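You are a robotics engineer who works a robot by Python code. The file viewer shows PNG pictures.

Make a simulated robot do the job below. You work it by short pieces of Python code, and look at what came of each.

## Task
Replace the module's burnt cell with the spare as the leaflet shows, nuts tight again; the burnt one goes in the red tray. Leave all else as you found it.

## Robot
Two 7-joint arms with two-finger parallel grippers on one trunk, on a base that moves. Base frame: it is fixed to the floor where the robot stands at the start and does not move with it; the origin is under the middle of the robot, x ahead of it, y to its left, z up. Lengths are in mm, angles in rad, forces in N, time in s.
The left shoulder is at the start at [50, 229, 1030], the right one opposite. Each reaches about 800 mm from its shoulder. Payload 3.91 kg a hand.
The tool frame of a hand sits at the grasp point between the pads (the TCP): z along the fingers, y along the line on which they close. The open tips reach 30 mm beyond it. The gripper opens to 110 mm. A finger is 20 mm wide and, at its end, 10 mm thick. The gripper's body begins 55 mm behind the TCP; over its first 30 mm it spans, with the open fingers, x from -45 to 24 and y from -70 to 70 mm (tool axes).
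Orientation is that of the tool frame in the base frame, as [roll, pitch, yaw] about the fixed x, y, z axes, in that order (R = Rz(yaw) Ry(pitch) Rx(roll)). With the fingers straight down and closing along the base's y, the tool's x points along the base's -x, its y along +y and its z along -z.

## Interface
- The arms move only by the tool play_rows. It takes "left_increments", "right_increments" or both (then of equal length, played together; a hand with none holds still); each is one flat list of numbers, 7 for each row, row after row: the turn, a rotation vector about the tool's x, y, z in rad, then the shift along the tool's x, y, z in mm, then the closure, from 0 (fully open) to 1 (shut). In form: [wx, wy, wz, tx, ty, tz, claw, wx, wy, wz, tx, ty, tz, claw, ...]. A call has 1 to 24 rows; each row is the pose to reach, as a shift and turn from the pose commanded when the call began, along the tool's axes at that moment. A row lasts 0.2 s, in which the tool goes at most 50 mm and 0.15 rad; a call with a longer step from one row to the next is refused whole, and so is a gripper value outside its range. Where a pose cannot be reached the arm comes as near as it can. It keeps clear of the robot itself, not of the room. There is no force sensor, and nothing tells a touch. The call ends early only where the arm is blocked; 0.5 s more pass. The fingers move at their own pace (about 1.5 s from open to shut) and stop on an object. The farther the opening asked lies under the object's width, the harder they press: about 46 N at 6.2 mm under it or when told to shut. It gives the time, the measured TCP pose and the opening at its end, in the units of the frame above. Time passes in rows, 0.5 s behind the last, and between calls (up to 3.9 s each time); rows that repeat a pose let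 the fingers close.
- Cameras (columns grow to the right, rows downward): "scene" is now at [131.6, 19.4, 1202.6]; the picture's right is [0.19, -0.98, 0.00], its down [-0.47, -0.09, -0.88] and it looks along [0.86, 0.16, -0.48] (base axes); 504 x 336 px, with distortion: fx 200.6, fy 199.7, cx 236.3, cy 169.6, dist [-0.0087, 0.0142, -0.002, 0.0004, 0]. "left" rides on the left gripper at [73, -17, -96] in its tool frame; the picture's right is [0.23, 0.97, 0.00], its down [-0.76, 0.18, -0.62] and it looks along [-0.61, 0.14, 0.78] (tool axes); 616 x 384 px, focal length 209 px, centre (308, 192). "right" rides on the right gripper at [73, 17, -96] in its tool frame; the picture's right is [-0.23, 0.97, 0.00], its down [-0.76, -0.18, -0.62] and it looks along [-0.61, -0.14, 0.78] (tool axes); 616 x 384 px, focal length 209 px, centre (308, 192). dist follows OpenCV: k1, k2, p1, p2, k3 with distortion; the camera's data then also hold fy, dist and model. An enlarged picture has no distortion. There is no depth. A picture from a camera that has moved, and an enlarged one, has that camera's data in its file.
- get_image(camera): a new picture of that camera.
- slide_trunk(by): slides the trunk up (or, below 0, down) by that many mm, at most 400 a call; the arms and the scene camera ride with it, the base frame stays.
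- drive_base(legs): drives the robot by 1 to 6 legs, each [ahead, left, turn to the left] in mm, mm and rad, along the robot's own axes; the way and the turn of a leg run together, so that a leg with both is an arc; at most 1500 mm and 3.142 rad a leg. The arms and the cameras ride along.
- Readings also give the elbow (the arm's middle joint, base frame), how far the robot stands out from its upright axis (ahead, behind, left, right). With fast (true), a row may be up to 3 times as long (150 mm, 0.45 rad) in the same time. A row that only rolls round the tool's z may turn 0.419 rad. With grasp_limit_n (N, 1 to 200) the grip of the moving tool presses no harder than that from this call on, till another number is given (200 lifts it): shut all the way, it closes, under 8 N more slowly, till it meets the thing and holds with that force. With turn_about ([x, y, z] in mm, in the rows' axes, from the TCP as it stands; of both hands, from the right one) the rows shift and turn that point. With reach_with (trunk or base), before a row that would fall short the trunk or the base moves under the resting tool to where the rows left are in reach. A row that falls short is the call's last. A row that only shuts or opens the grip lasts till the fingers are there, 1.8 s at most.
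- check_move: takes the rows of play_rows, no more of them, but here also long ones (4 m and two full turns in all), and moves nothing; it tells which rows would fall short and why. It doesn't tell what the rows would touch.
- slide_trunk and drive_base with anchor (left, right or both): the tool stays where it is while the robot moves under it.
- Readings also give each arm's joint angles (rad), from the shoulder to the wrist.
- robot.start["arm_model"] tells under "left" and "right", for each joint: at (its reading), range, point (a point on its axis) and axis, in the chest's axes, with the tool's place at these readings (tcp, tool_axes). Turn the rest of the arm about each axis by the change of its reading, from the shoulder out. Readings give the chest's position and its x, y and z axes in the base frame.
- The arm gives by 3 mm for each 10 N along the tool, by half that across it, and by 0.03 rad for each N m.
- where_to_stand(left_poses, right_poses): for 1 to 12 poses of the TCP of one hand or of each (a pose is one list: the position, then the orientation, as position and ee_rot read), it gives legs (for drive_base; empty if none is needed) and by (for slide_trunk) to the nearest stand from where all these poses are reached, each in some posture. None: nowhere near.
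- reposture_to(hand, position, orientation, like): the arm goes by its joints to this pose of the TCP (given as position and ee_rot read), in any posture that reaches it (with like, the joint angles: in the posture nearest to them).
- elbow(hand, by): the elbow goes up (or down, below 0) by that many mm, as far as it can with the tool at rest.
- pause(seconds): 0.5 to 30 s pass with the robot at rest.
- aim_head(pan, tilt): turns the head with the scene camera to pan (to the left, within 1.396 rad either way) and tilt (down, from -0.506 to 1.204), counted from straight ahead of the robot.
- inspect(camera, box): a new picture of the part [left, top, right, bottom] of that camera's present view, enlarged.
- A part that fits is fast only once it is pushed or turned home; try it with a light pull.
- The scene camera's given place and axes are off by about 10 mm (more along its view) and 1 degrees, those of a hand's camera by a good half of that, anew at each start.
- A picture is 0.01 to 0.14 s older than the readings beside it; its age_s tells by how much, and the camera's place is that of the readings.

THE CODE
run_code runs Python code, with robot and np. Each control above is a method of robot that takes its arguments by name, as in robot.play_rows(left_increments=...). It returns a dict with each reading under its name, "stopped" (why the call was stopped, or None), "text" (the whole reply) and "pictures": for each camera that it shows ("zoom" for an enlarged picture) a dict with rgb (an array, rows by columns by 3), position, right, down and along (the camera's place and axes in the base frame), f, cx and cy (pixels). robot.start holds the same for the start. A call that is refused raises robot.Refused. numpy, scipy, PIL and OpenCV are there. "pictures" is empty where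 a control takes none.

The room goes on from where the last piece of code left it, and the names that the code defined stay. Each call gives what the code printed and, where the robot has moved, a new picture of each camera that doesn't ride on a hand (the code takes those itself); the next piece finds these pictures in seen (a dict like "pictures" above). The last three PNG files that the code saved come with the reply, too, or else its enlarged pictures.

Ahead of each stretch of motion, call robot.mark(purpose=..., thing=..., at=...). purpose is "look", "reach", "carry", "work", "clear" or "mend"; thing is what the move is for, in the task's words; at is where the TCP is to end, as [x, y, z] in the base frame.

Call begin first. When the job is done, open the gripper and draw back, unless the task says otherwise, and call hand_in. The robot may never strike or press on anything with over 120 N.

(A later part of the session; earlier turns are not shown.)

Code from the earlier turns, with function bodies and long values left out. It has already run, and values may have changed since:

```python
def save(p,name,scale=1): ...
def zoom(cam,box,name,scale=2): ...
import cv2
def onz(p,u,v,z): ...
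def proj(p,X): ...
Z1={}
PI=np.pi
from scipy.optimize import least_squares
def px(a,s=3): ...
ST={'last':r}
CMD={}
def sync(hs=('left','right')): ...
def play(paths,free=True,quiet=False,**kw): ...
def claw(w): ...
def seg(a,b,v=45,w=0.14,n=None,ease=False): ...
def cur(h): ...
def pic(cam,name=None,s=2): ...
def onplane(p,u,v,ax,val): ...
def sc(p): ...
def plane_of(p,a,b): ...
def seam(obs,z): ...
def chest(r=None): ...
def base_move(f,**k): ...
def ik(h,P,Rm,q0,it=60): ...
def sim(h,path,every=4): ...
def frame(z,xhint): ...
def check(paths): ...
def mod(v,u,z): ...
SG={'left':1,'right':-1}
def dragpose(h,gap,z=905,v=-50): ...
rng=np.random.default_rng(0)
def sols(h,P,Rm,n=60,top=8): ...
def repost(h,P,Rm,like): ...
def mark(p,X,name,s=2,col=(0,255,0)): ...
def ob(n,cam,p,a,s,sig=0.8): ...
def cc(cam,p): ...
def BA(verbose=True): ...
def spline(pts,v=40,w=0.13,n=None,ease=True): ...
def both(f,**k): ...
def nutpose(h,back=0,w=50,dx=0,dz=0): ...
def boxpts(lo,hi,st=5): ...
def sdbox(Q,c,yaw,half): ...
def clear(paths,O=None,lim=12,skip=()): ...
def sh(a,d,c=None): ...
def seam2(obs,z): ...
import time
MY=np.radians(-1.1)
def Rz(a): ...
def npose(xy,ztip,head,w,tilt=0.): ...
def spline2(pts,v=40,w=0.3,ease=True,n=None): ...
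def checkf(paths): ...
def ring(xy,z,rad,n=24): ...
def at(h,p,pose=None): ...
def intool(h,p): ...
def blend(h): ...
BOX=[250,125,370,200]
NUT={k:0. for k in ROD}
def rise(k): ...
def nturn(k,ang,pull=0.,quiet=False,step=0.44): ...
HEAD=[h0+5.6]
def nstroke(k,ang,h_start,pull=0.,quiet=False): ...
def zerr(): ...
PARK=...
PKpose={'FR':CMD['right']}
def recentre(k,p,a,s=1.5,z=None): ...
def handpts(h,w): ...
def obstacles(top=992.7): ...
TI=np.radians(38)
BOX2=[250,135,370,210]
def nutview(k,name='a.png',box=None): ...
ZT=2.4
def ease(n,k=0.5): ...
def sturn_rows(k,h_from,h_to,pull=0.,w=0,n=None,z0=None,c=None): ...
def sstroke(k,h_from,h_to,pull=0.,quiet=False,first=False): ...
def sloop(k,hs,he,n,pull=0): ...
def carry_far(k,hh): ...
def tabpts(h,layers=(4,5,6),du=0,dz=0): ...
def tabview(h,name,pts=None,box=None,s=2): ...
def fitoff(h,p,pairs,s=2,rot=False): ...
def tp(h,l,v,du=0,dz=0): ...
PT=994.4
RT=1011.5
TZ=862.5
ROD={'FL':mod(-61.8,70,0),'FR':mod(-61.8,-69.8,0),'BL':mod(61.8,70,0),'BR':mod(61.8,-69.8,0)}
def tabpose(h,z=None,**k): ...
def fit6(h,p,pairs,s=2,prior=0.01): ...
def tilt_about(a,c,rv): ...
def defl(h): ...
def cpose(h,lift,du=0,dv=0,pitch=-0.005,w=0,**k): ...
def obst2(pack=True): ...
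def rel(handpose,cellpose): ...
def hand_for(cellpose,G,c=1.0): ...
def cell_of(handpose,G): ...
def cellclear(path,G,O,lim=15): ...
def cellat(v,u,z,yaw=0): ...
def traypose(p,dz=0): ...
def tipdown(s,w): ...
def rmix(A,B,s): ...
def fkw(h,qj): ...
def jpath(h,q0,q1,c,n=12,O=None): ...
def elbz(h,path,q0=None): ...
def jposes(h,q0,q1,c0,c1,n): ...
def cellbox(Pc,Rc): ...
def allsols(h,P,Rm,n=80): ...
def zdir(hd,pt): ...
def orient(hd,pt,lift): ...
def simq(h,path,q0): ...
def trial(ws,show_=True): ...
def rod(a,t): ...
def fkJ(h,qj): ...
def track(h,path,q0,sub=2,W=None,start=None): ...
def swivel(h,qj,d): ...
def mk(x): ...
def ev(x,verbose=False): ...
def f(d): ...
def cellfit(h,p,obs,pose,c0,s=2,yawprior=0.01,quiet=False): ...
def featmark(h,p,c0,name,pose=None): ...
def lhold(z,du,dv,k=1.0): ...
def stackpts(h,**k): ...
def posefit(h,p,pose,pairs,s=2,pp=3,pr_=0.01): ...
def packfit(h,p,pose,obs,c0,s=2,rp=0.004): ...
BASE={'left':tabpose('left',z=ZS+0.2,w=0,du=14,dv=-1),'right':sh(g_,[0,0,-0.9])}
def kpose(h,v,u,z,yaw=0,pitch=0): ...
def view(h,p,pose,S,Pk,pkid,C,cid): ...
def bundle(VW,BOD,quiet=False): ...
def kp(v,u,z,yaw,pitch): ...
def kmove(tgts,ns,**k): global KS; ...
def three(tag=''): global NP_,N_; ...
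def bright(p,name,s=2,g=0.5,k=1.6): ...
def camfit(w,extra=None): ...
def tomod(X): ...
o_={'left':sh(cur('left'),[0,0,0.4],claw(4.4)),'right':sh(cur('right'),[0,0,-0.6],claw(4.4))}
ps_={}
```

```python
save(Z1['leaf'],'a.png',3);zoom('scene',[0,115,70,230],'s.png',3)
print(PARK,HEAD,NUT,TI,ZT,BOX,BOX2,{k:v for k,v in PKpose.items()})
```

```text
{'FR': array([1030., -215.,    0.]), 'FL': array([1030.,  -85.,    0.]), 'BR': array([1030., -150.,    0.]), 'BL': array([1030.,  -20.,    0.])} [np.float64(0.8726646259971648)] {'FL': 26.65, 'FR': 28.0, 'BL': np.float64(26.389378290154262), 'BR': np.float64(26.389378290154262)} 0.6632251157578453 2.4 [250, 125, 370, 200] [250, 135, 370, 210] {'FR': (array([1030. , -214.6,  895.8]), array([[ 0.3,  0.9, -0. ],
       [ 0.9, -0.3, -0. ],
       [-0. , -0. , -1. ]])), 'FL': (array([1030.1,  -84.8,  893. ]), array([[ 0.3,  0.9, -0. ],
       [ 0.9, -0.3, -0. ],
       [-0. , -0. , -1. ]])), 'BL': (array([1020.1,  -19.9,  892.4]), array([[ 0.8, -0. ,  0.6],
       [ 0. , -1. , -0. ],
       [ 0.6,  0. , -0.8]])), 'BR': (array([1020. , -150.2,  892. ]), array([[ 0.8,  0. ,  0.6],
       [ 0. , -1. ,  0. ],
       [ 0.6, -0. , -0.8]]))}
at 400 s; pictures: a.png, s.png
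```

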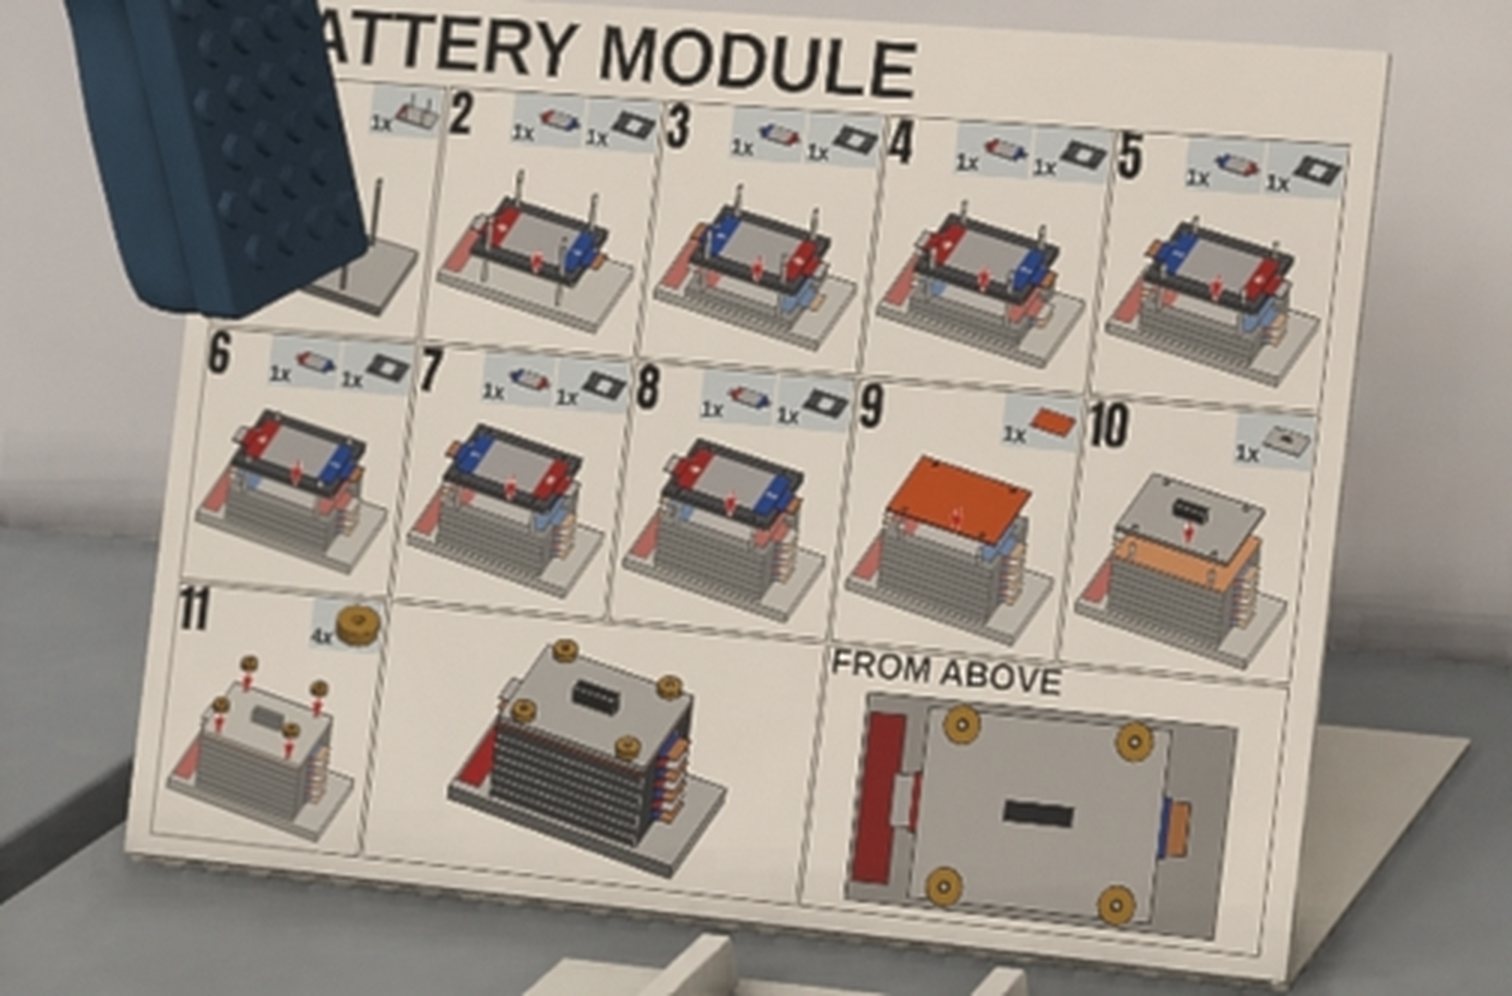

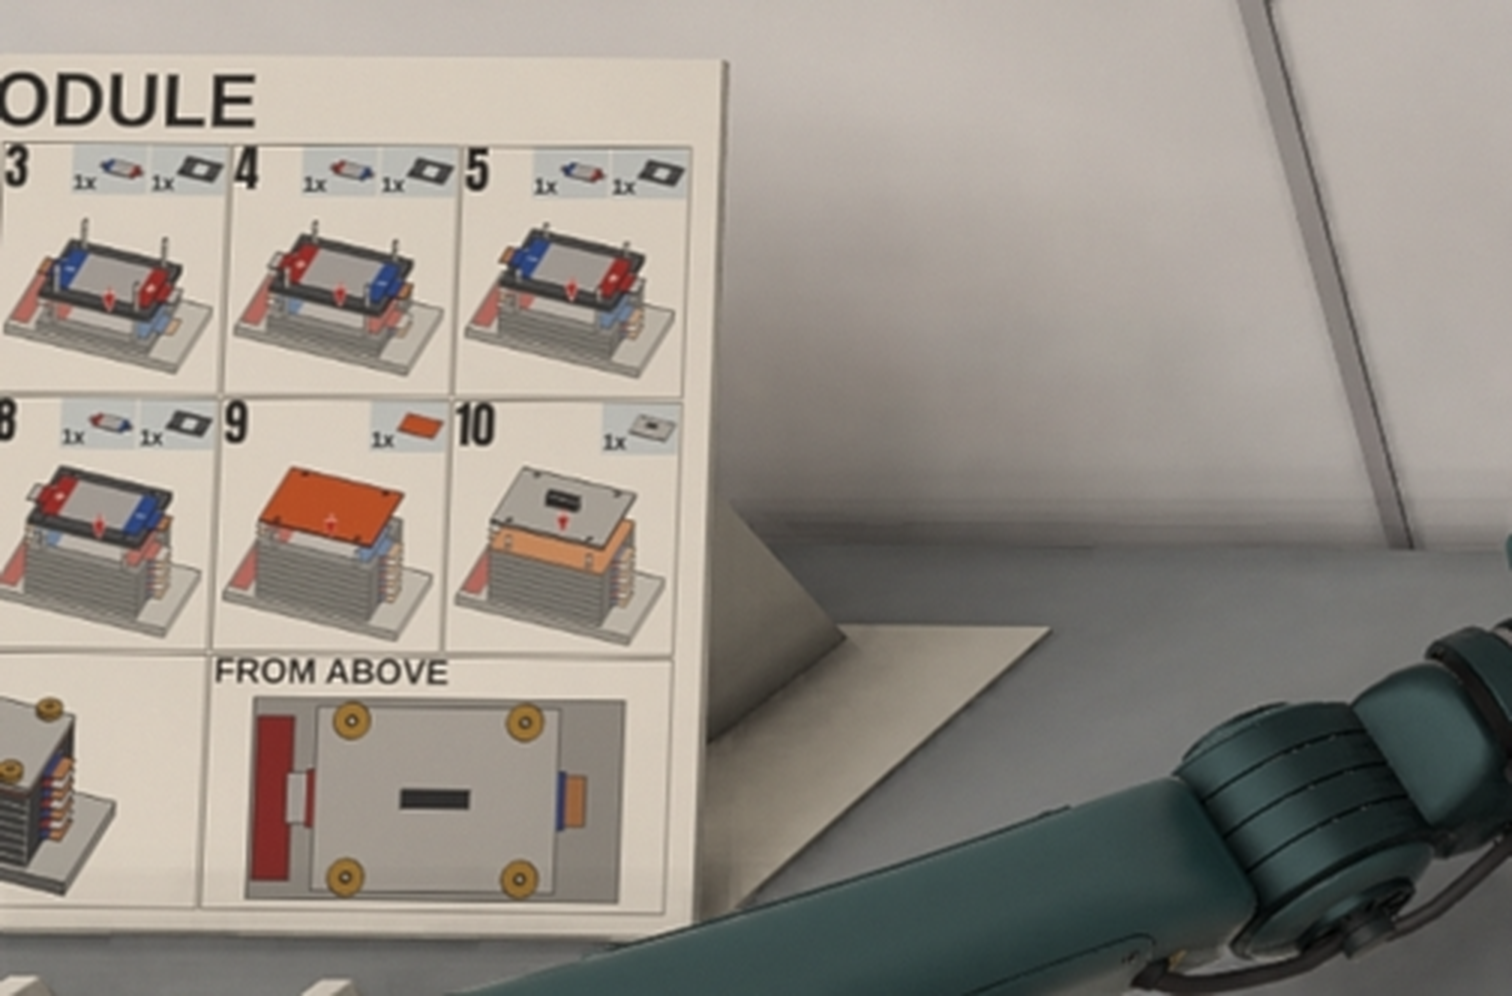

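```python
robot.mark(purpose='reach',thing='back right nut',at=[1020.,-150.,892.])
r=base_move(robot.slide_trunk,by=120);sync()
hovN=npose(PARK['BR'],975,0,42,TI)
a=cur('right');qa=np.array(ST['last']['right_joint angles'])
O3=obstacles(top=PT);print(list(O3))
def mkR(x): return spline([a,(np.array(x[:3]),orient(*x[3:6]),claw(20)),hovN],v=42,w=0.138)
for x in ([1070,-270,1050,35,-25,20],[1070,-260,1050,45,-30,25],[1060,-260,1050,25,-28,35],[1060,-260,1060,50,-35,10]):
    p=mkR(x)
    for d in(-0.1,0.1):
        Q=track('right',p,swivel('right',qa,d));print(x,len(p),Q[:,7].min().round(),Q[:,8].max().round(3),Q[::2,4].round(1).tolist(),Q[-1].round(2).tolist())
```

```text
t 401.8 chest [ 456.4 -147.4 1236.2] [0.0, 0.0001, -0.011] [457.0, -149.3, -0.011]
left t 401.8 pos [1147.4   18.4 1062.5] err [-0.3 -1.  -2.4] rerr [-2. -1. -1.] open 5.0 q [1.2, 0.71, -1.52, 1.19, -2.4, -0.35, -0.96]
right t 401.8 pos [1138.3 -304.1 1067.2] err [-2.5  1.3 -1.5] rerr [-4. -4.  4.] open 4.2 q [1.4, 0.68, -1.86, 1.24, -1.83, -0.44, -1.34]
['table', 'wall', 'stack', 'base', 'rack', 'tray', 'leaflet', 'handle']
[1070, -270, 1050, 35, -25, 20] 21 1171.0 0.001 [-1.8, -1.1, -0.6, -0.2, 0.0, 0.3, 0.5, 0.7, 0.8, 0.9, 1.0] [1.69, 0.17, -1.99, 1.54, 0.99, -1.11, -1.52, 1265.13, 0.0]
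[1070, -270, 1050, 35, -25, 20] 21 1194.0 0.0 [-1.7, -1.2, -0.6, -0.3, 0.0, 0.3, 0.5, 0.7, 0.8, 1.0, 1.0] [1.74, 0.15, -2.05, 1.54, 1.02, -1.06, -1.49, 1278.33, 0.0]
[1070, -260, 1050, 45, -30, 25] 22 1182.0 0.002 [-1.9, -1.7, -1.0, -0.7, -0.4, -0.0, 0.3, 0.6, 0.8, 1.0, 1.2] [1.98, -0.03, -2.38, 1.54, 1.24, -0.78, -1.33, 1344.81, 0.0]
[1070, -260, 1050, 45, -30, 25] 22 1199.0 0.0 [-1.7, -1.6, -1.0, -0.8, -0.5, -0.0, 0.3, 0.6, 0.8, 1.0, 1.2] [1.97, -0.03, -2.38, 1.54, 1.23, -0.79, -1.33, 1344.31, 0.0]
[1060, -260, 1050, 25, -28, 35] 20 1163.0 0.0 [-1.8, -1.1, -0.5, -0.1, 0.3, 0.4, 0.6, 0.7, 0.8, 0.9] [1.58, 0.21, -1.85, 1.54, 0.9, -1.2, -1.6, 1234.72, 0.0]
[1060, -260, 1050, 25, -28, 35] 20 1188.0 0.0 [-1.7, -1.2, -0.6, -0.1, 0.2, 0.4, 0.6, 0.7, 0.8, 0.9] [1.65, 0.18, -1.93, 1.54, 0.95, -1.15, -1.55, 1252.66, 0.0]
[1060, -260, 1060, 50, -35, 10] 25 1138.0 0.001 [-1.9, -1.9, -1.9, -2.2, -2.1, -2.4, -2.5, -2.6, -2.6, -2.6, -2.6, -2.5, -2.5] [1.24, 0.22, -1.4, 1.54, -2.53, 1.44, 1.28, 1138.47, 0.0]
[1060, -260, 1060, 50, -35, 10] 25 1137.0 0.0 [-1.8, -1.7, -1.8, -2.1, -2.1, -2.4, -2.5, -2.6, -2.6, -2.6, -2.6, -2.6, -2.5] [1.23, 0.22, -1.39, 1.54, -2.54, 1.45, 1.27, 1136.77, 0.0]
at 402 s; pictures: scene
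```

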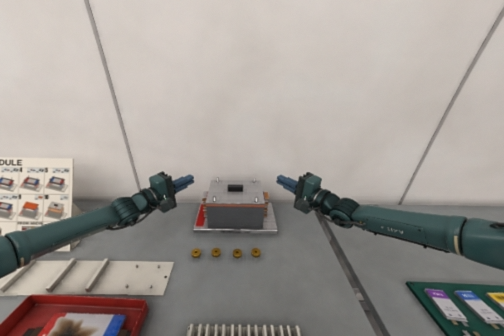

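```python
starts=[swivel('right',qa,d) for d in(-0.2,0,0.2)]
def ev(x,verbose=False):
    p=mkR(x);cost=len(p)*1.0
    for s_ in starts:
        Q=track('right',p,s_,sub=2)
        cost+=max(0,1120-Q[:,7].min())*0.05+300*Q[:,8].max()+30*(Q[-1,5]<0)+15*np.maximum(0,np.abs(np.diff(Q[:,:7],axis=0)).max()-0.3)+10*max(0,-2.55-Q[:,4].min())
        if verbose: print(Q[:,7].round().tolist(),Q[:,4].round(1).tolist(),Q[:,5].round(1).tolist(),Q[-1].round(2).tolist())
    return cost+max(0,1040-x[2])+max(0,x[0]-1075)
best=np.array([1060,-260,1060,50,-35,10.]);bc=ev(best);sig=np.array([20,20,15,5,6,8.]);t0=time.time();it=0
while time.time()-t0<50:
    x=best+sig*rng.normal(size=6)*(rng.random(6)<0.5)*(1 if it%2 else 0.4);c_=ev(x);it+=1
    if c_<bc: best,bc=x,c_
print(it,bc,best.round(1));ev(best,True)
pR=mkR(best)
aL=cur('left');LP=(np.array([880,130,1110.]),Rz(0.35)@aL[1],claw(20))
pL=spline([aL,(aL[0]-60*aL[1][:,2]+[0,0,15],rmix(aL[1],LP[1],0.1),claw(10)),LP],v=35)
Q=track('left',pL,ST['last']['left_joint angles']);print(Q[:,7].round(),Q[-1].round(2).tolist())
clear({'left':pL,'right':pR},O3,lim=40);checkf({'left':pL+[pL[-1]]*(len(pR)-len(pL)),'right':pR})
```

```text
400 24.480512497043954 [1070.4 -285.5 1094.2   63.6  -25.8   31.9]
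[1185.0, 1201.0, 1223.0, 1250.0, 1281.0, 1310.0, 1325.0, 1335.0, 1337.0, 1333.0, 1316.0, 1276.0, 1246.0, 1231.0, 1221.0, 1213.0, 1206.0, 1200.0, 1194.0, 1188.0, 1183.0, 1178.0, 1173.0, 1170.0] [-2.0, -2.0, -2.0, -2.1, -2.2, -2.2, -2.4, -2.5, -2.4, -2.3, -2.2, -2.2, -2.4, -2.5, -2.5, -2.5, -2.5, -2.5, -2.5, -2.5, -2.5, -2.5, -2.4, -2.4] [-0.3, -0.3, -0.3, -0.3, -0.4, -0.4, -0.5, -0.6, -0.4, -0.3, -0.1, 0.2, 0.4, 0.6, 0.7, 0.9, 1.0, 1.1, 1.2, 1.2, 1.3, 1.3, 1.4, 1.4] [1.35, 0.23, -1.55, 1.54, -2.43, 1.37, 1.37, 1169.8, 0.0]
[1198.0, 1213.0, 1233.0, 1259.0, 1288.0, 1316.0, 1330.0, 1334.0, 1336.0, 1332.0, 1315.0, 1278.0, 1248.0, 1233.0, 1223.0, 1215.0, 1209.0, 1202.0, 1196.0, 1190.0, 1185.0, 1180.0, 1175.0, 1172.0] [-1.9, -1.9, -1.9, -2.0, -2.1, -2.2, -2.3, -2.5, -2.4, -2.3, -2.2, -2.3, -2.4, -2.5, -2.5, -2.5, -2.5, -2.5, -2.5, -2.5, -2.5, -2.5, -2.4, -2.4] [-0.4, -0.4, -0.3, -0.4, -0.4, -0.5, -0.5, -0.6, -0.4, -0.3, -0.1, 0.2, 0.4, 0.6, 0.7, 0.9, 1.0, 1.1, 1.2, 1.2, 1.3, 1.3, 1.3, 1.4] [1.36, 0.23, -1.56, 1.54, -2.43, 1.37, 1.38, 1171.85, 0.0]
[1213.0, 1227.0, 1245.0, 1268.0, 1295.0, 1322.0, 1327.0, 1331.0, 1333.0, 1329.0, 1314.0, 1281.0, 1253.0, 1238.0, 1228.0, 1220.0, 1214.0, 1208.0, 1202.0, 1196.0, 1190.0, 1185.0, 1181.0, 1177.0] [-1.7, -1.8, -1.8, -1.9, -2.0, -2.1, -2.4, -2.5, -2.4, -2.4, -2.3, -2.3, -2.4, -2.5, -2.5, -2.5, -2.5, -2.5, -2.5, -2.5, -2.5, -2.4, -2.4, -2.4] [-0.5, -0.4, -0.4, -0.4, -0.4, -0.5, -0.5, -0.6, -0.4, -0.3, -0.1, 0.2, 0.4, 0.6, 0.7, 0.8, 1.0, 1.1, 1.1, 1.2, 1.3, 1.3, 1.3, 1.4] [1.38, 0.23, -1.58, 1.54, -2.41, 1.35, 1.39, 1177.1, 0.0]
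[1149. 1149. 1144. 1126. 1096. 1066. 1048. 1037. 1032. 1029.] [-0.46, 0.76, 0.28, 2.4, -2.44, 0.31, -1.43, 1029.16, 0.0]
clearance {}
every row is in reach
at 402 s; pictures: scene
```

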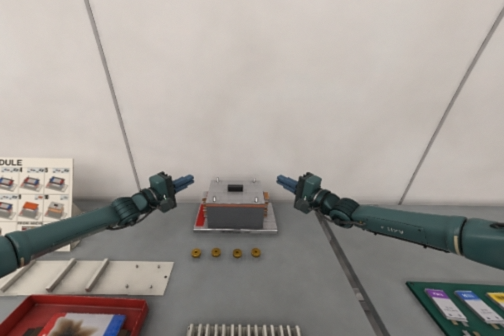

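```python
LP=(np.array([930,130,1110.]),Rz(0.3)@aL[1],claw(20))
pL=spline([aL,(aL[0]-60*aL[1][:,2]+[0,0,15],rmix(aL[1],LP[1],0.1),claw(10)),LP],v=30)
Q=track('left',pL,ST['last']['left_joint angles']);print(Q[:,7].round(),Q[-1].round(2).tolist());assert Q[:,7].min()>1010
r=play({'left':pL,'right':pR});print(r['left_elbow'],r['right_elbow'])
assert r['right_joint angles'][5]>0.8
pn=pic('right');mark(at('right',pn),np.concatenate([ring(PARK[k],TZ+13,15,12) for k in PARK]),'r.png',2)
```

```text
[1149. 1150. 1150. 1138. 1119. 1091. 1068. 1053. 1044. 1039.] [-0.23, 0.87, 0.11, 2.23, -2.37, 0.27, -1.43, 1039.29, 0.0]
left t 407.4 pos [ 928.6  131.6 1111.9] err [-1.4  1.6  1.9] rerr [1. 1. 0.] open 19.8 q [-0.24, 0.89, 0.12, 2.23, -2.37, 0.26, -1.42]
right t 407.4 pos [1019.6 -150.4 1006.9] err [-0.4 -0.4  2.1] rerr [ 6.  2. -5.] open 41.9 q [1.35, 0.24, -1.54, 1.54, -2.43, 1.37, 1.37]
[483.6, 322.0, 1046.4] [804.0, -433.2, 1172.6]
at 407 s; pictures: scene, r.png
```

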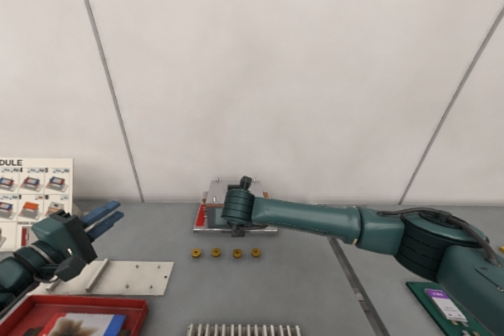

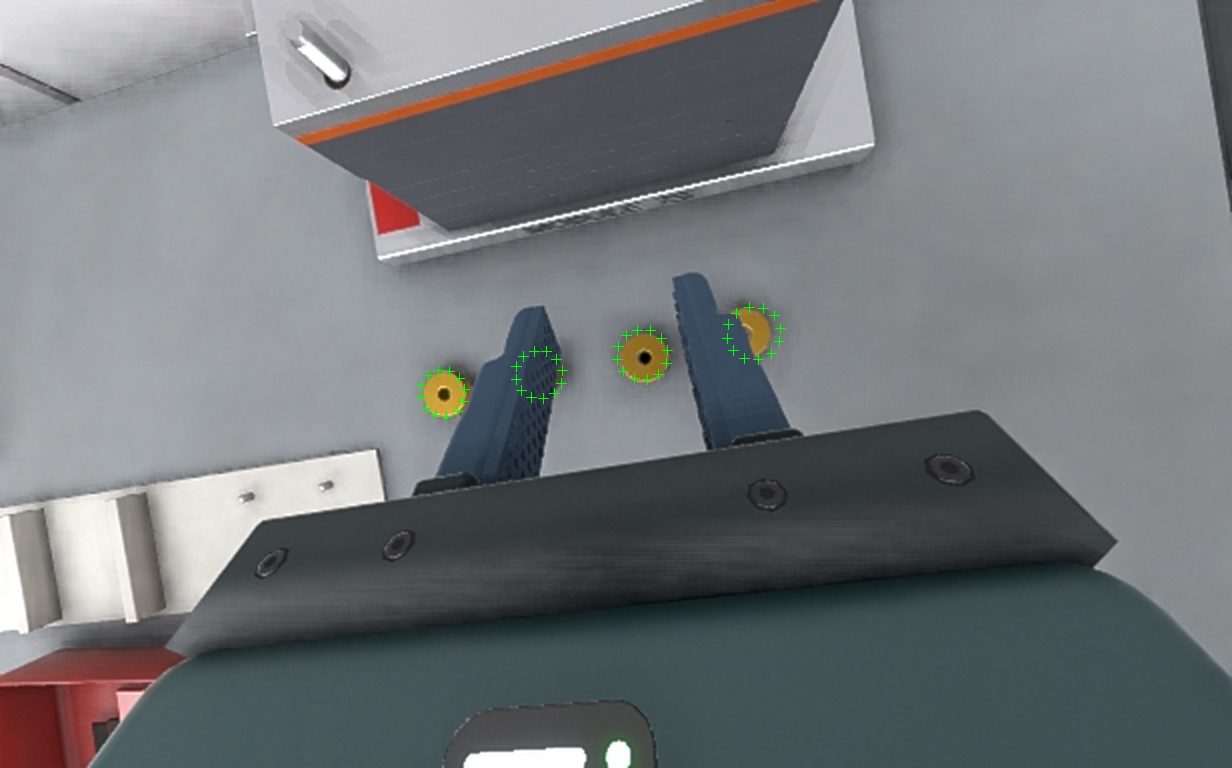

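```python
c0,A0=chest();a=cur('right');pth=[]
for s_ in np.r_[np.linspace(0.1,1,10),1+np.linspace(0.05,1,20)]:
    c_=c0+A0@np.array([-65,70,0])*min(s_,1);th=1.047*max(0,s_-1)
    pth.append((c0+Rz(-th)@(a[0]-c_),Rz(-th)@a[1],a[2]))
Q=track('right',pth,ST['last']['right_joint angles']);print(Q[:,7].round(),Q[:,8].max(),Q[-1].round(2).tolist())
if Q[:,7].min()>1010 and Q[:,8].max()<0.005:
    keepR=CMD['right']
    r=base_move(robot.drive_base,legs=[[-65,70,0],[0,0,1.047]],anchor='right');sync();print(r['right_elbow'],CMD['right'][0]-keepR[0])
    r=robot.aim_head(pan=-1.1,tilt=0.55);ST['last']=r
    pn=pic('right');mark(at('right',pn),np.concatenate([ring(PARK[k],TZ+13,15,12) for k in PARK]),'r.png',2)
```

```text
[1170. 1171. 1171. 1172. 1172. 1173. 1174. 1174. 1175. 1175. 1176. 1177. 1178. 1179. 1181. 1183. 1186. 1190. 1194. 1199. 1204. 1211. 1218. 1227.
 1236. 1245. 1255. 1266. 1276. 1286.] 8.91439962539873e-07 [1.17, 2.07, -1.64, 2.25, -2.43, 1.02, 1.6, 1285.92, 0.0]
t 418.6 chest [ 392.9  -77.4 1239.4] [0.0, -0.0001, 1.0533] [392.3, -75.0, 1.054]
left t 418.6 pos [ 376.3  471.3 1111.3] err [-2.9  0.3 -3. ] rerr [ 1.  1. -0.] open 19.8 q [-0.24, 0.89, 0.12, 2.23, -2.37, 0.26, -1.42]
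right t 418.6 pos [1023.4 -139.9 1006.1] err [ 354.6 -553.7   -3.1] rerr [    6.     0. -1047.] open 41.9 q [1.17, 2.07, -1.64, 2.24, -2.44, 1.01, 1.61]
[801.5, -392.8, 1288.1] [ 3.6 10.3  0.3]
at 420 s; pictures: scene, r.png
```

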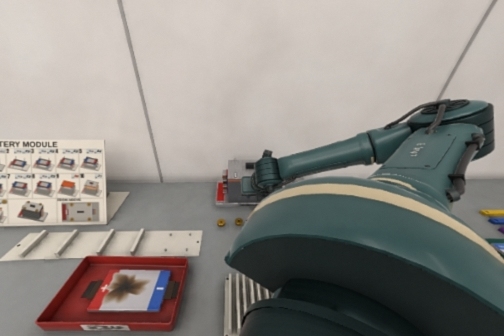

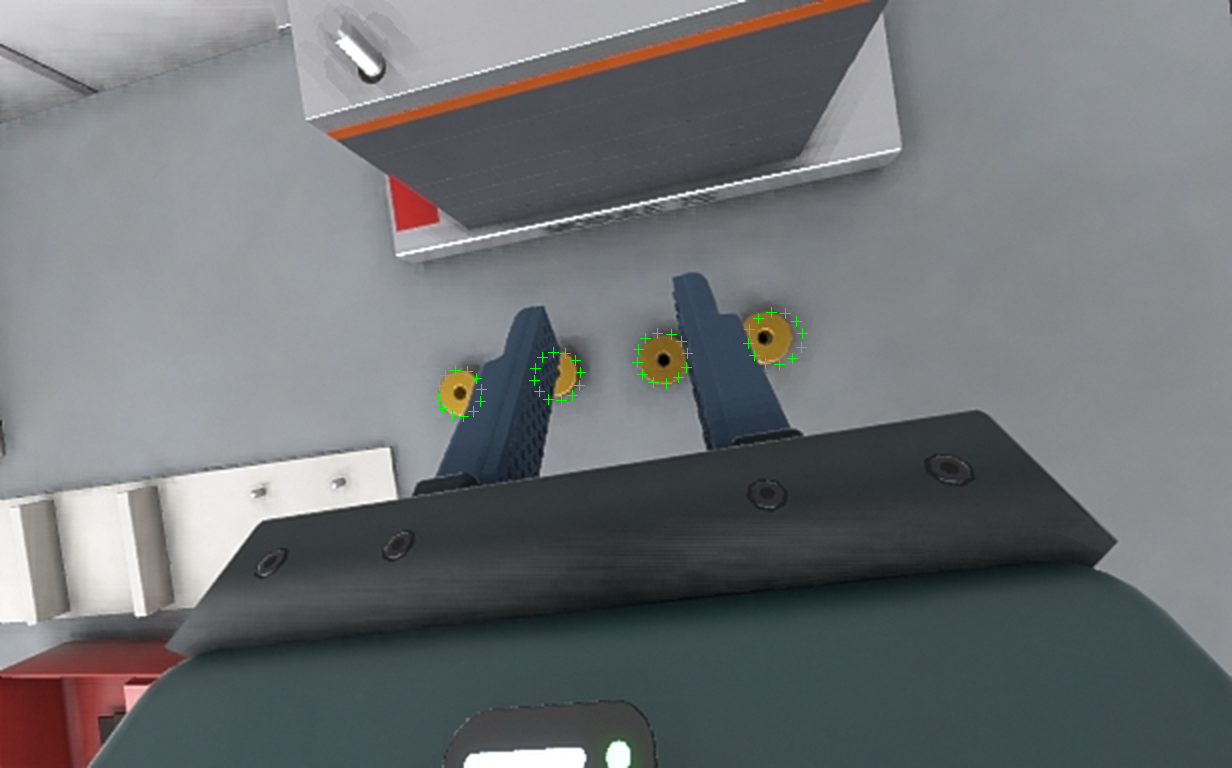

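```python
ZT=2.0
d2r=np.radians
SW={'BR':(d2r(50),d2r(-58)),'BL':(d2r(58),d2r(-50))}
def far_carry(k,a,zt):
    hh=SW[k][0]
    return spline2([a,sh(a,[0,0,25]),npose(PARK[k]+[15,0,0],985,hh*0.15,0,TI),npose(PARK[k]+[75,0,0]+0.35*(ROD[k]-PARK[k])*[0,1,0],1036,hh*0.4,0,TI),npose(ROD[k]+[-45,0,0],1036,hh*0.85,0,TI),npose(ROD[k],zt,hh,0,TI)],v=38,w=0.2)
O4=obstacles(top=PT)
for k in ROD: O4['rod'+k]=(np.r_[ROD[k][:2],1003],MY,np.array([4,4,8.5]))
q_=ST['last']['right_joint angles'];st=cur('right')
for k in ('BR','BL'):
    g=npose(PARK[k],TZ+ZT,0,42,TI);p1=seg(st,g,v=40);p2=far_carry(k,sh(g,[0,0,0],1.0),RT+ZT+5)
    p3=[npose(ROD[k],PT+ZT,h_,40,TI) for h_ in np.r_[np.linspace(*SW[k],8),np.linspace(*SW[k][::-1],8)]]
    Q=track('right',p1+p2+p3*3,q_,start=st);print(k,len(p2),'elb',Q[:,7].min().round(),'err',Q[:,8].max().round(4),'qmin',Q[:,:7].min(0).round(2).tolist(),'qmax',Q[:,:7].max(0).round(2).tolist())
    clear({'right':p1+p2+p3},O4,lim=15);q_=Q[-1,:7];st=p3[-1]
```

```text
BR 11 elb 1199.0 err 0.0009 qmin [0.7, 1.33, -2.01, 0.68, -2.82, 0.53, -1.11] qmax [1.41, 2.2, -0.96, 2.2, -0.6, 1.45, 2.01]
clearance {('right', 'fingers', 'table'): (2.0, 2), ('right', 'fingers', 'rodBR'): (7.0, 13), ('right', 'fingers', 'stack'): (2.0, 14), ('right', 'body', 'wall'): (12.8, 22)}
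BL 11 elb 1192.0 err 0.0116 qmin [0.32, 1.06, -1.6, 0.65, -2.65, 0.18, -0.9] qmax [1.25, 1.91, -1.11, 2.13, -0.72, 1.49, 1.98]
clearance {('right', 'fingers', 'stack'): (-51.7, 3), ('right', 'fingers', 'handle'): (-5.8, 1), ('right', 'fingers', 'rodBR'): (-1.5, 0), ('right', 'body', 'rodFR'): (-0.6, 3), ('right', 'body', 'stack'): (1.7, 3), ('right', 'fingers', 'table'): (2.0, 8), ('right', 'fingers', 'rodBL'): (7.0, 19), ('right', 'body', 'wall'): (10.4, 19)}
at 420 s; pictures: none, as the robot has not moved
```

```python
k='BR'
pz=robot.inspect(camera='right',box=[270,140,390,215])['pictures']['zoom']
def nutcentre(p,guess,ztop,pose=None,name=None,rad=9):
    """dark bore of a nut near guess (xy): centre of its top rim, by its dark blob"""
    c=at('right',p,pose);u0,v0=proj(c,np.r_[guess[:2],ztop])[0];sc=c['f']/np.linalg.norm(c['position']-np.r_[guess[:2],ztop])
    im=p['rgb'].astype(float);yy,xx=np.mgrid[:im.shape[0],:im.shape[1]]
    return c,u0,v0,sc
g1=npose(PARK[k],883,0,44,TI)
robot.mark(purpose='reach',thing='back right nut',at=[float(v) for v in npose(PARK[k],TZ+ZT,0,0,TI)[0]])
r=play({'right':seg(cur('right'),g1,v=40,ease=True)})
pz=robot.inspect(camera='right',box=BOX2)['pictures']['zoom']
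mark(at('right',pz),np.r_[ring(PARK[k],TZ+13,15),ring(PARK[k],TZ+13,4.3,8)],'a.png',2)
```

```text
right t 421.8 pos [1019.4 -147.9  912.5] err [-0.6  2.1 -0.3] rerr [-4. -4. -1.] open 43.7 q [1.15, 1.89, -1.94, 2.11, -2.77, 0.92, 1.94]
at 422 s; pictures: scene, a.png
```

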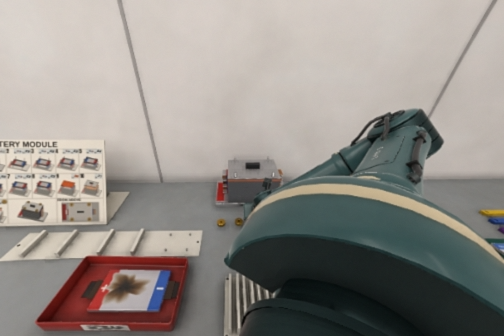

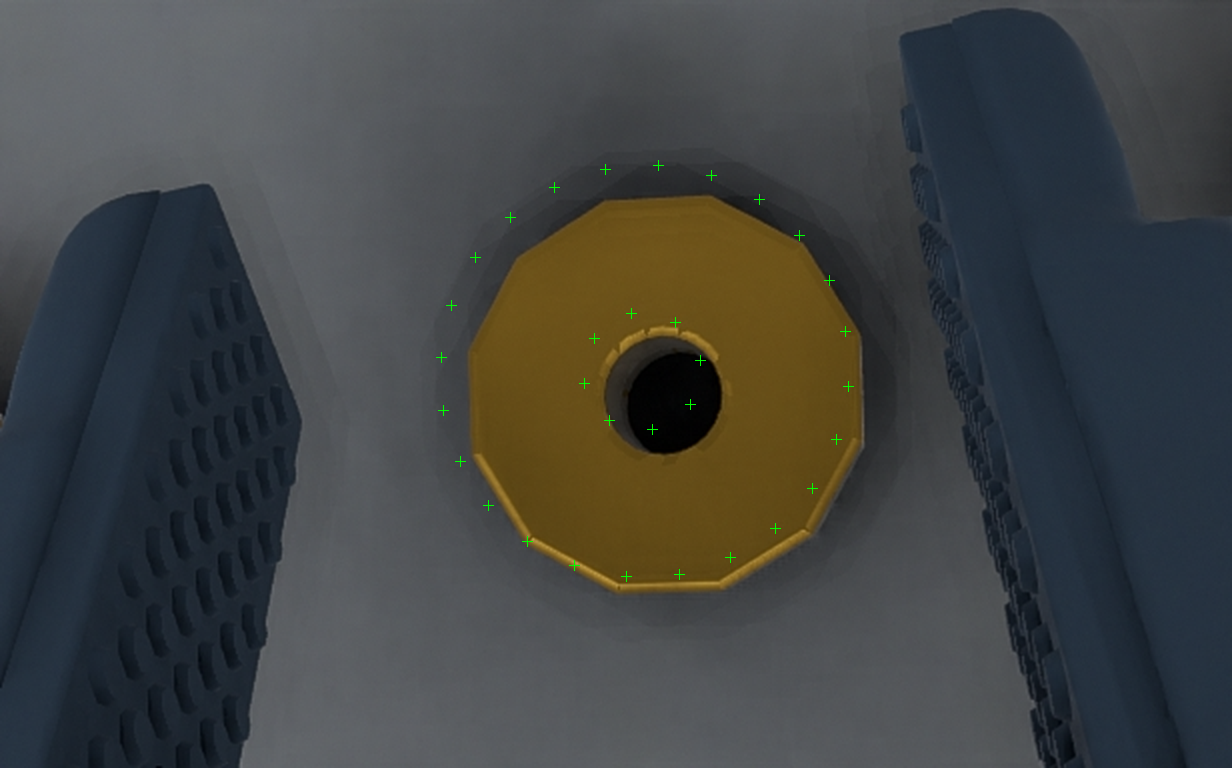

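```python
def nutfit(p,ztop,pose=None,show_=None):
    """outline of the brass top face -> centre, radius, facet phase (world)"""
    im=p['rgb'].astype(int);m=((im[...,0]-im[...,2])>35)&(im[...,0]>im[...,1])
    m=cv2.morphologyEx(m.astype(np.uint8),cv2.MORPH_OPEN,np.ones((3,3)))
    cs_,_=cv2.findContours(m,cv2.RETR_EXTERNAL,cv2.CHAIN_APPROX_NONE);cn=max(cs_,key=cv2.contourArea)[:,0,:]
    c=at('right',p,pose);X=np.array([onz(c,u_,v_,ztop)[:2] for u_,v_ in cn[::2]])
    def f(x):
        d=X-x[:2];an=np.arctan2(d[:,1],d[:,0]);return np.hypot(*d.T)*np.cos((an-x[3]+PI/12)%(PI/6)-PI/12)-x[2]
    s_=min((least_squares(f,np.r_[X.mean(0),14.5,ph],loss='soft_l1',f_scale=0.15) for ph in(0,0.17,0.35)),key=lambda s:s.cost)
    x=s_.x;print('nut centre',x[:2].round(2).tolist(),'apothem %.2f'%x[2],'flat normal deg %.1f'%np.degrees(x[3]%(PI/6)),'mad %.2f'%np.median(abs(s_.fun)));return x
x=nutfit(pz,TZ+13);Xb=onz(at('right',pz),*px((663,394),2),TZ+13);print(Xb)
hp_=x[3]%(PI/6)
xy=Xb[:2]
g=npose(xy,TZ+ZT,hp_,40,TI);clear({'right':[g]},O4)
r=play({'right':spline([cur('right'),npose(xy,875,hp_*0.9,42,TI),g],v=12,w=0.1)+[sh(g,[0,0,0],1.0)]},free=False)
pz=robot.inspect(camera='right',box=BOX2)['pictures']['zoom'];mark(at('right',pz),np.r_[ring(xy,TZ+13,15),ring(xy,TZ+13,4.3,8)],'a.png',2)
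```

```text
nut centre [1028.02, -151.2] apothem 14.29 flat normal deg 21.4 mad 0.04
[1028.1 -151.2  875.5]
clearance {('right', 'fingers', 'table'): (2.0, 0)}
right t 423.7 pos [1018.1 -155.4  894.8] err [-0.6 -0.5  0.5] rerr [7. 2. 2.] open 29.0 q [1.4, 2.03, -2.19, 2.04, -2.86, 0.56, 1.55]
at 424 s; pictures: scene, a.png
```

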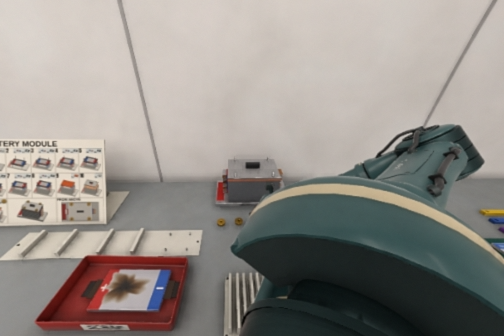

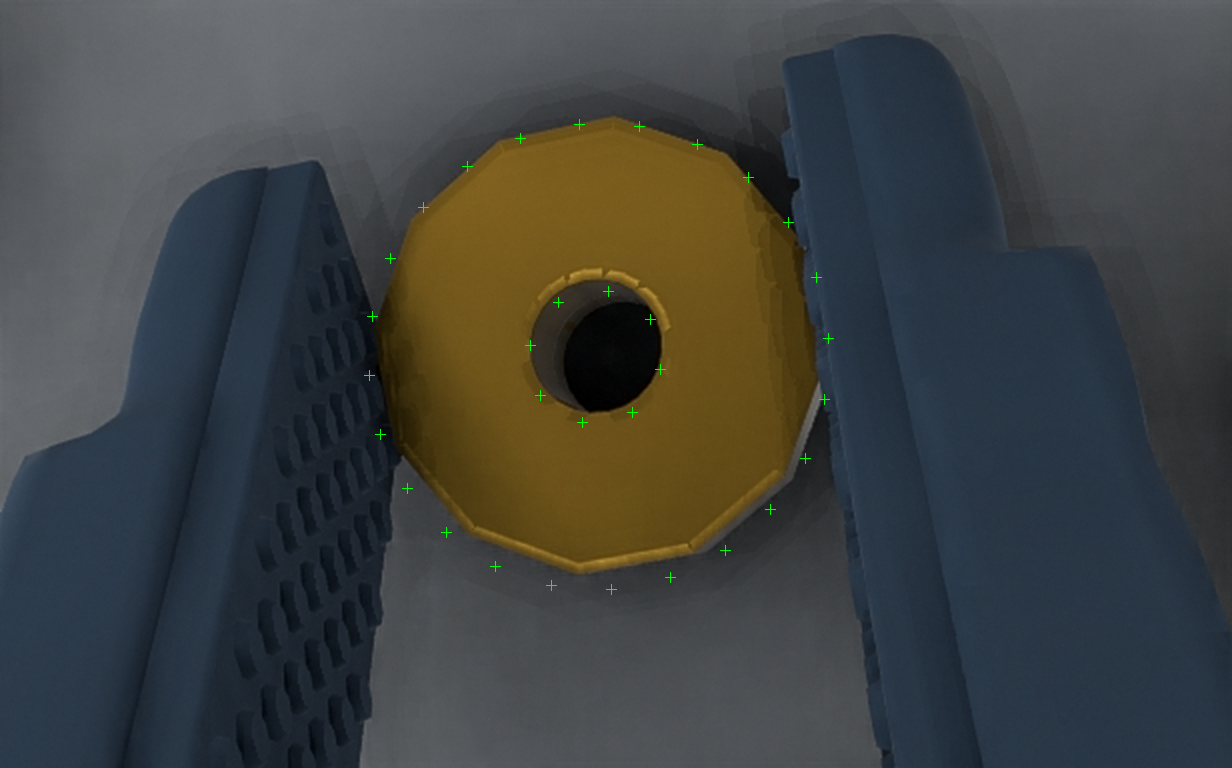

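```python
def far_carry(k,a,zt,h0):
    hh=SW[k][0]
    return spline2([a,sh(a,[0,0,25]),npose(PARK[k]+[15,0,0],985,h0,0,TI),npose(PARK[k]+[75,0,0]+0.35*(ROD[k]-PARK[k])*[0,1,0],1036,h0+(hh-h0)*0.3,0,TI),npose(ROD[k]+[-45,0,0],1036,h0+(hh-h0)*0.85,0,TI),npose(ROD[k],zt,hh,0,TI)],v=30,w=0.15)
p2=far_carry(k,cur('right'),RT+ZT+6,hp_)
Q=track('right',p2,ST['last']['right_joint angles']);print(len(p2),Q[:,7].round(),Q[:,8].max(),Q[-1].round(2).tolist());res=clear({'right':p2},O4,lim=25)
assert Q[:,8].max()<0.005 and Q[:,7].min()>1050
robot.mark(purpose='carry',thing='back right nut',at=[float(v) for v in npose(ROD[k],PT+ZT+5,SW[k][0],0,TI)[0]])
r=play({'right':p2},fast=True)
BOX3=[220,95,400,207]
pz=robot.inspect(camera='right',box=BOX2)['pictures']['zoom'];mark(at('right',pz),np.r_[ring(ROD[k],RT+6+13,15),ring(ROD[k],RT+6+13,4.3,8),ring(ROD[k],RT,2.5,6)],'a.png',2)
pw=pic('right');mark(at('right',pw),np.array([[ROD[j][0],ROD[j][1],z_] for j in ROD for z_ in(PT,RT)]),'r.png',2)
```

```text
14 [1254. 1266. 1281. 1299. 1316. 1340. 1362. 1345. 1312. 1287. 1269. 1256. 1247. 1240.] 0.00013688916546200313 [1.35, 1.68, -1.61, 0.71, -0.8, 1.0, -1.01, 1239.56, 0.0]
clearance {('right', 'fingers', 'table'): (16.0, 0), ('right', 'fingers', 'rodBR'): (8.0, 13), ('right', 'body', 'wall'): (19.5, 13), ('right', 'cam', 'wall'): (24.1, 13)}
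right t 426.9 pos [1251.8 -226.1 1046.6] err [-0.5 -0.7 -2.7] rerr [1. 6. 0.] open 28.9 q [1.37, 1.67, -1.65, 0.69, -0.78, 1.01, -1.03]
at 427 s; pictures: scene, a.png, r.png
```

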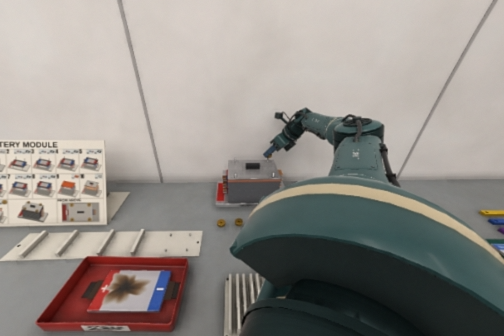

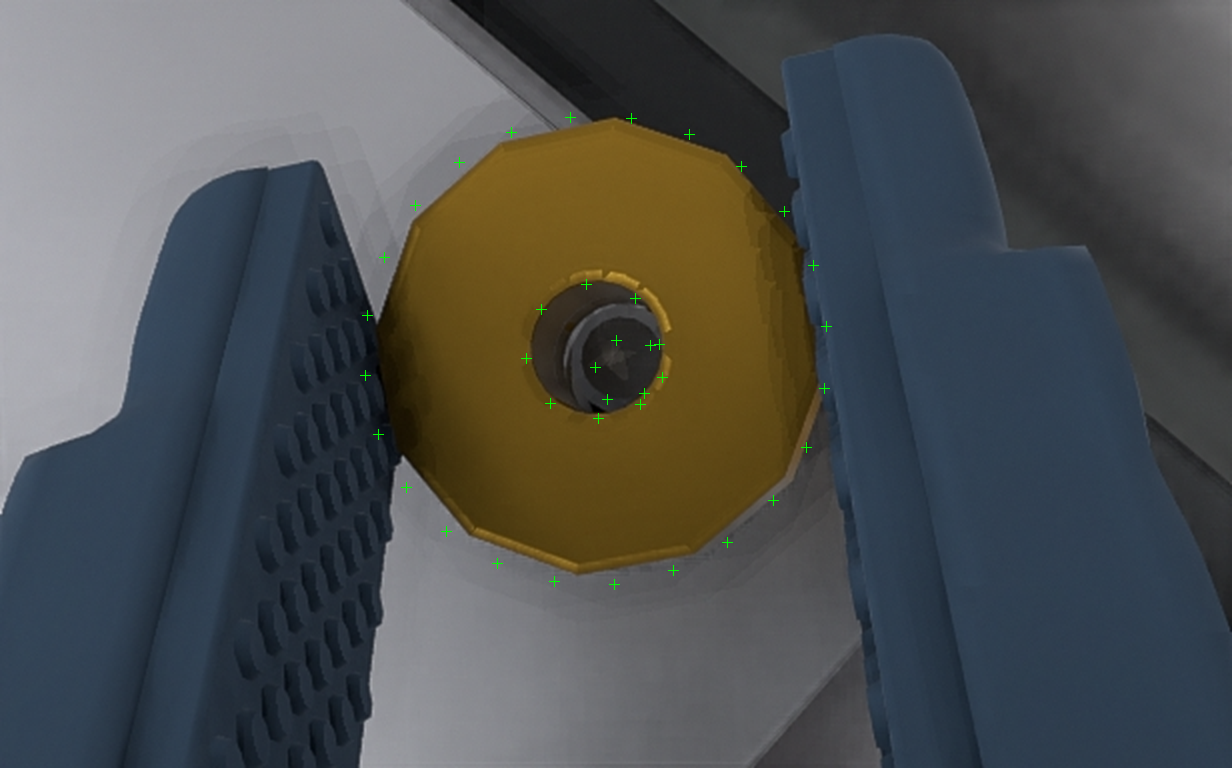

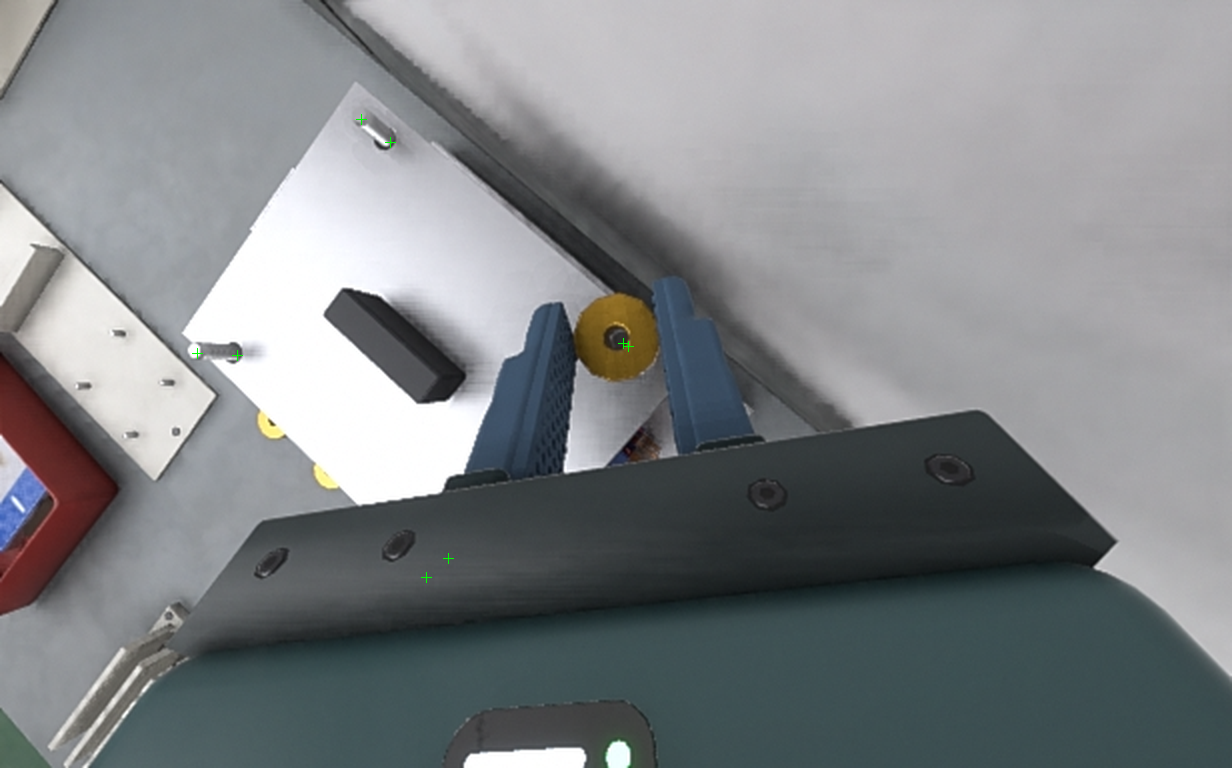

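```python
def nuttop(): 
    a=cur('right');return a[0][2]+30*a[1][2,2]-10*a[1][2,0]-ZT+13
x=nutfit(pz,nuttop());Xr=onz(at('right',pz),*px((617,358),2),RT);print(nuttop(),Xr,ROD[k])
d=np.r_[ROD[k][:2]-Xr[:2],0];CMD['right']=(CMD['right'][0]+d,CMD['right'][1])
a=cur('right');dn=np.r_[Xr[:2]-x[:2],0];print('recentre',d,'shift',dn)
a1=sh(a,dn+[0,0,-2]);zt=PT+ZT+5.2;a2=sh(a1,[0,0,zt-(nuttop()-13+ZT-2)]);print(a2[0],npose(ROD[k],zt,SW[k][0],0,TI)[0])
r=play({'right':[a1]+seg(a1,a2,n=5,ease=True)},free=False)
pz=robot.inspect(camera='right',box=BOX2)['pictures']['zoom'];mark(at('right',pz),np.r_[ring(ROD[k],nuttop(),15),ring(ROD[k],RT,2.5,6)],'a.png',2)
zoom('scene',[240,130,300,190],'s.png',2)
```

```text
nut centre [1259.19, -217.66] apothem 14.10 flat normal deg 20.1 mad 0.11
1029.5897334131566 [1259.  -216.4 1011.5] [1258.7 -217.7    0. ]
recentre [-0.3 -1.3  0. ] shift [-0.2  1.3  0. ]
[1251.7 -225.6 1031.4] [1252.3 -225.4 1031.4]
right t 428.4 pos [1251.5 -226.1 1034.4] err [-0.2 -0.5  3. ] rerr [ 1.  0. -3.] open 28.9 q [1.35, 1.66, -1.71, 0.68, -0.69, 0.97, -1.07]
at 428 s; pictures: scene, a.png, s.png
```

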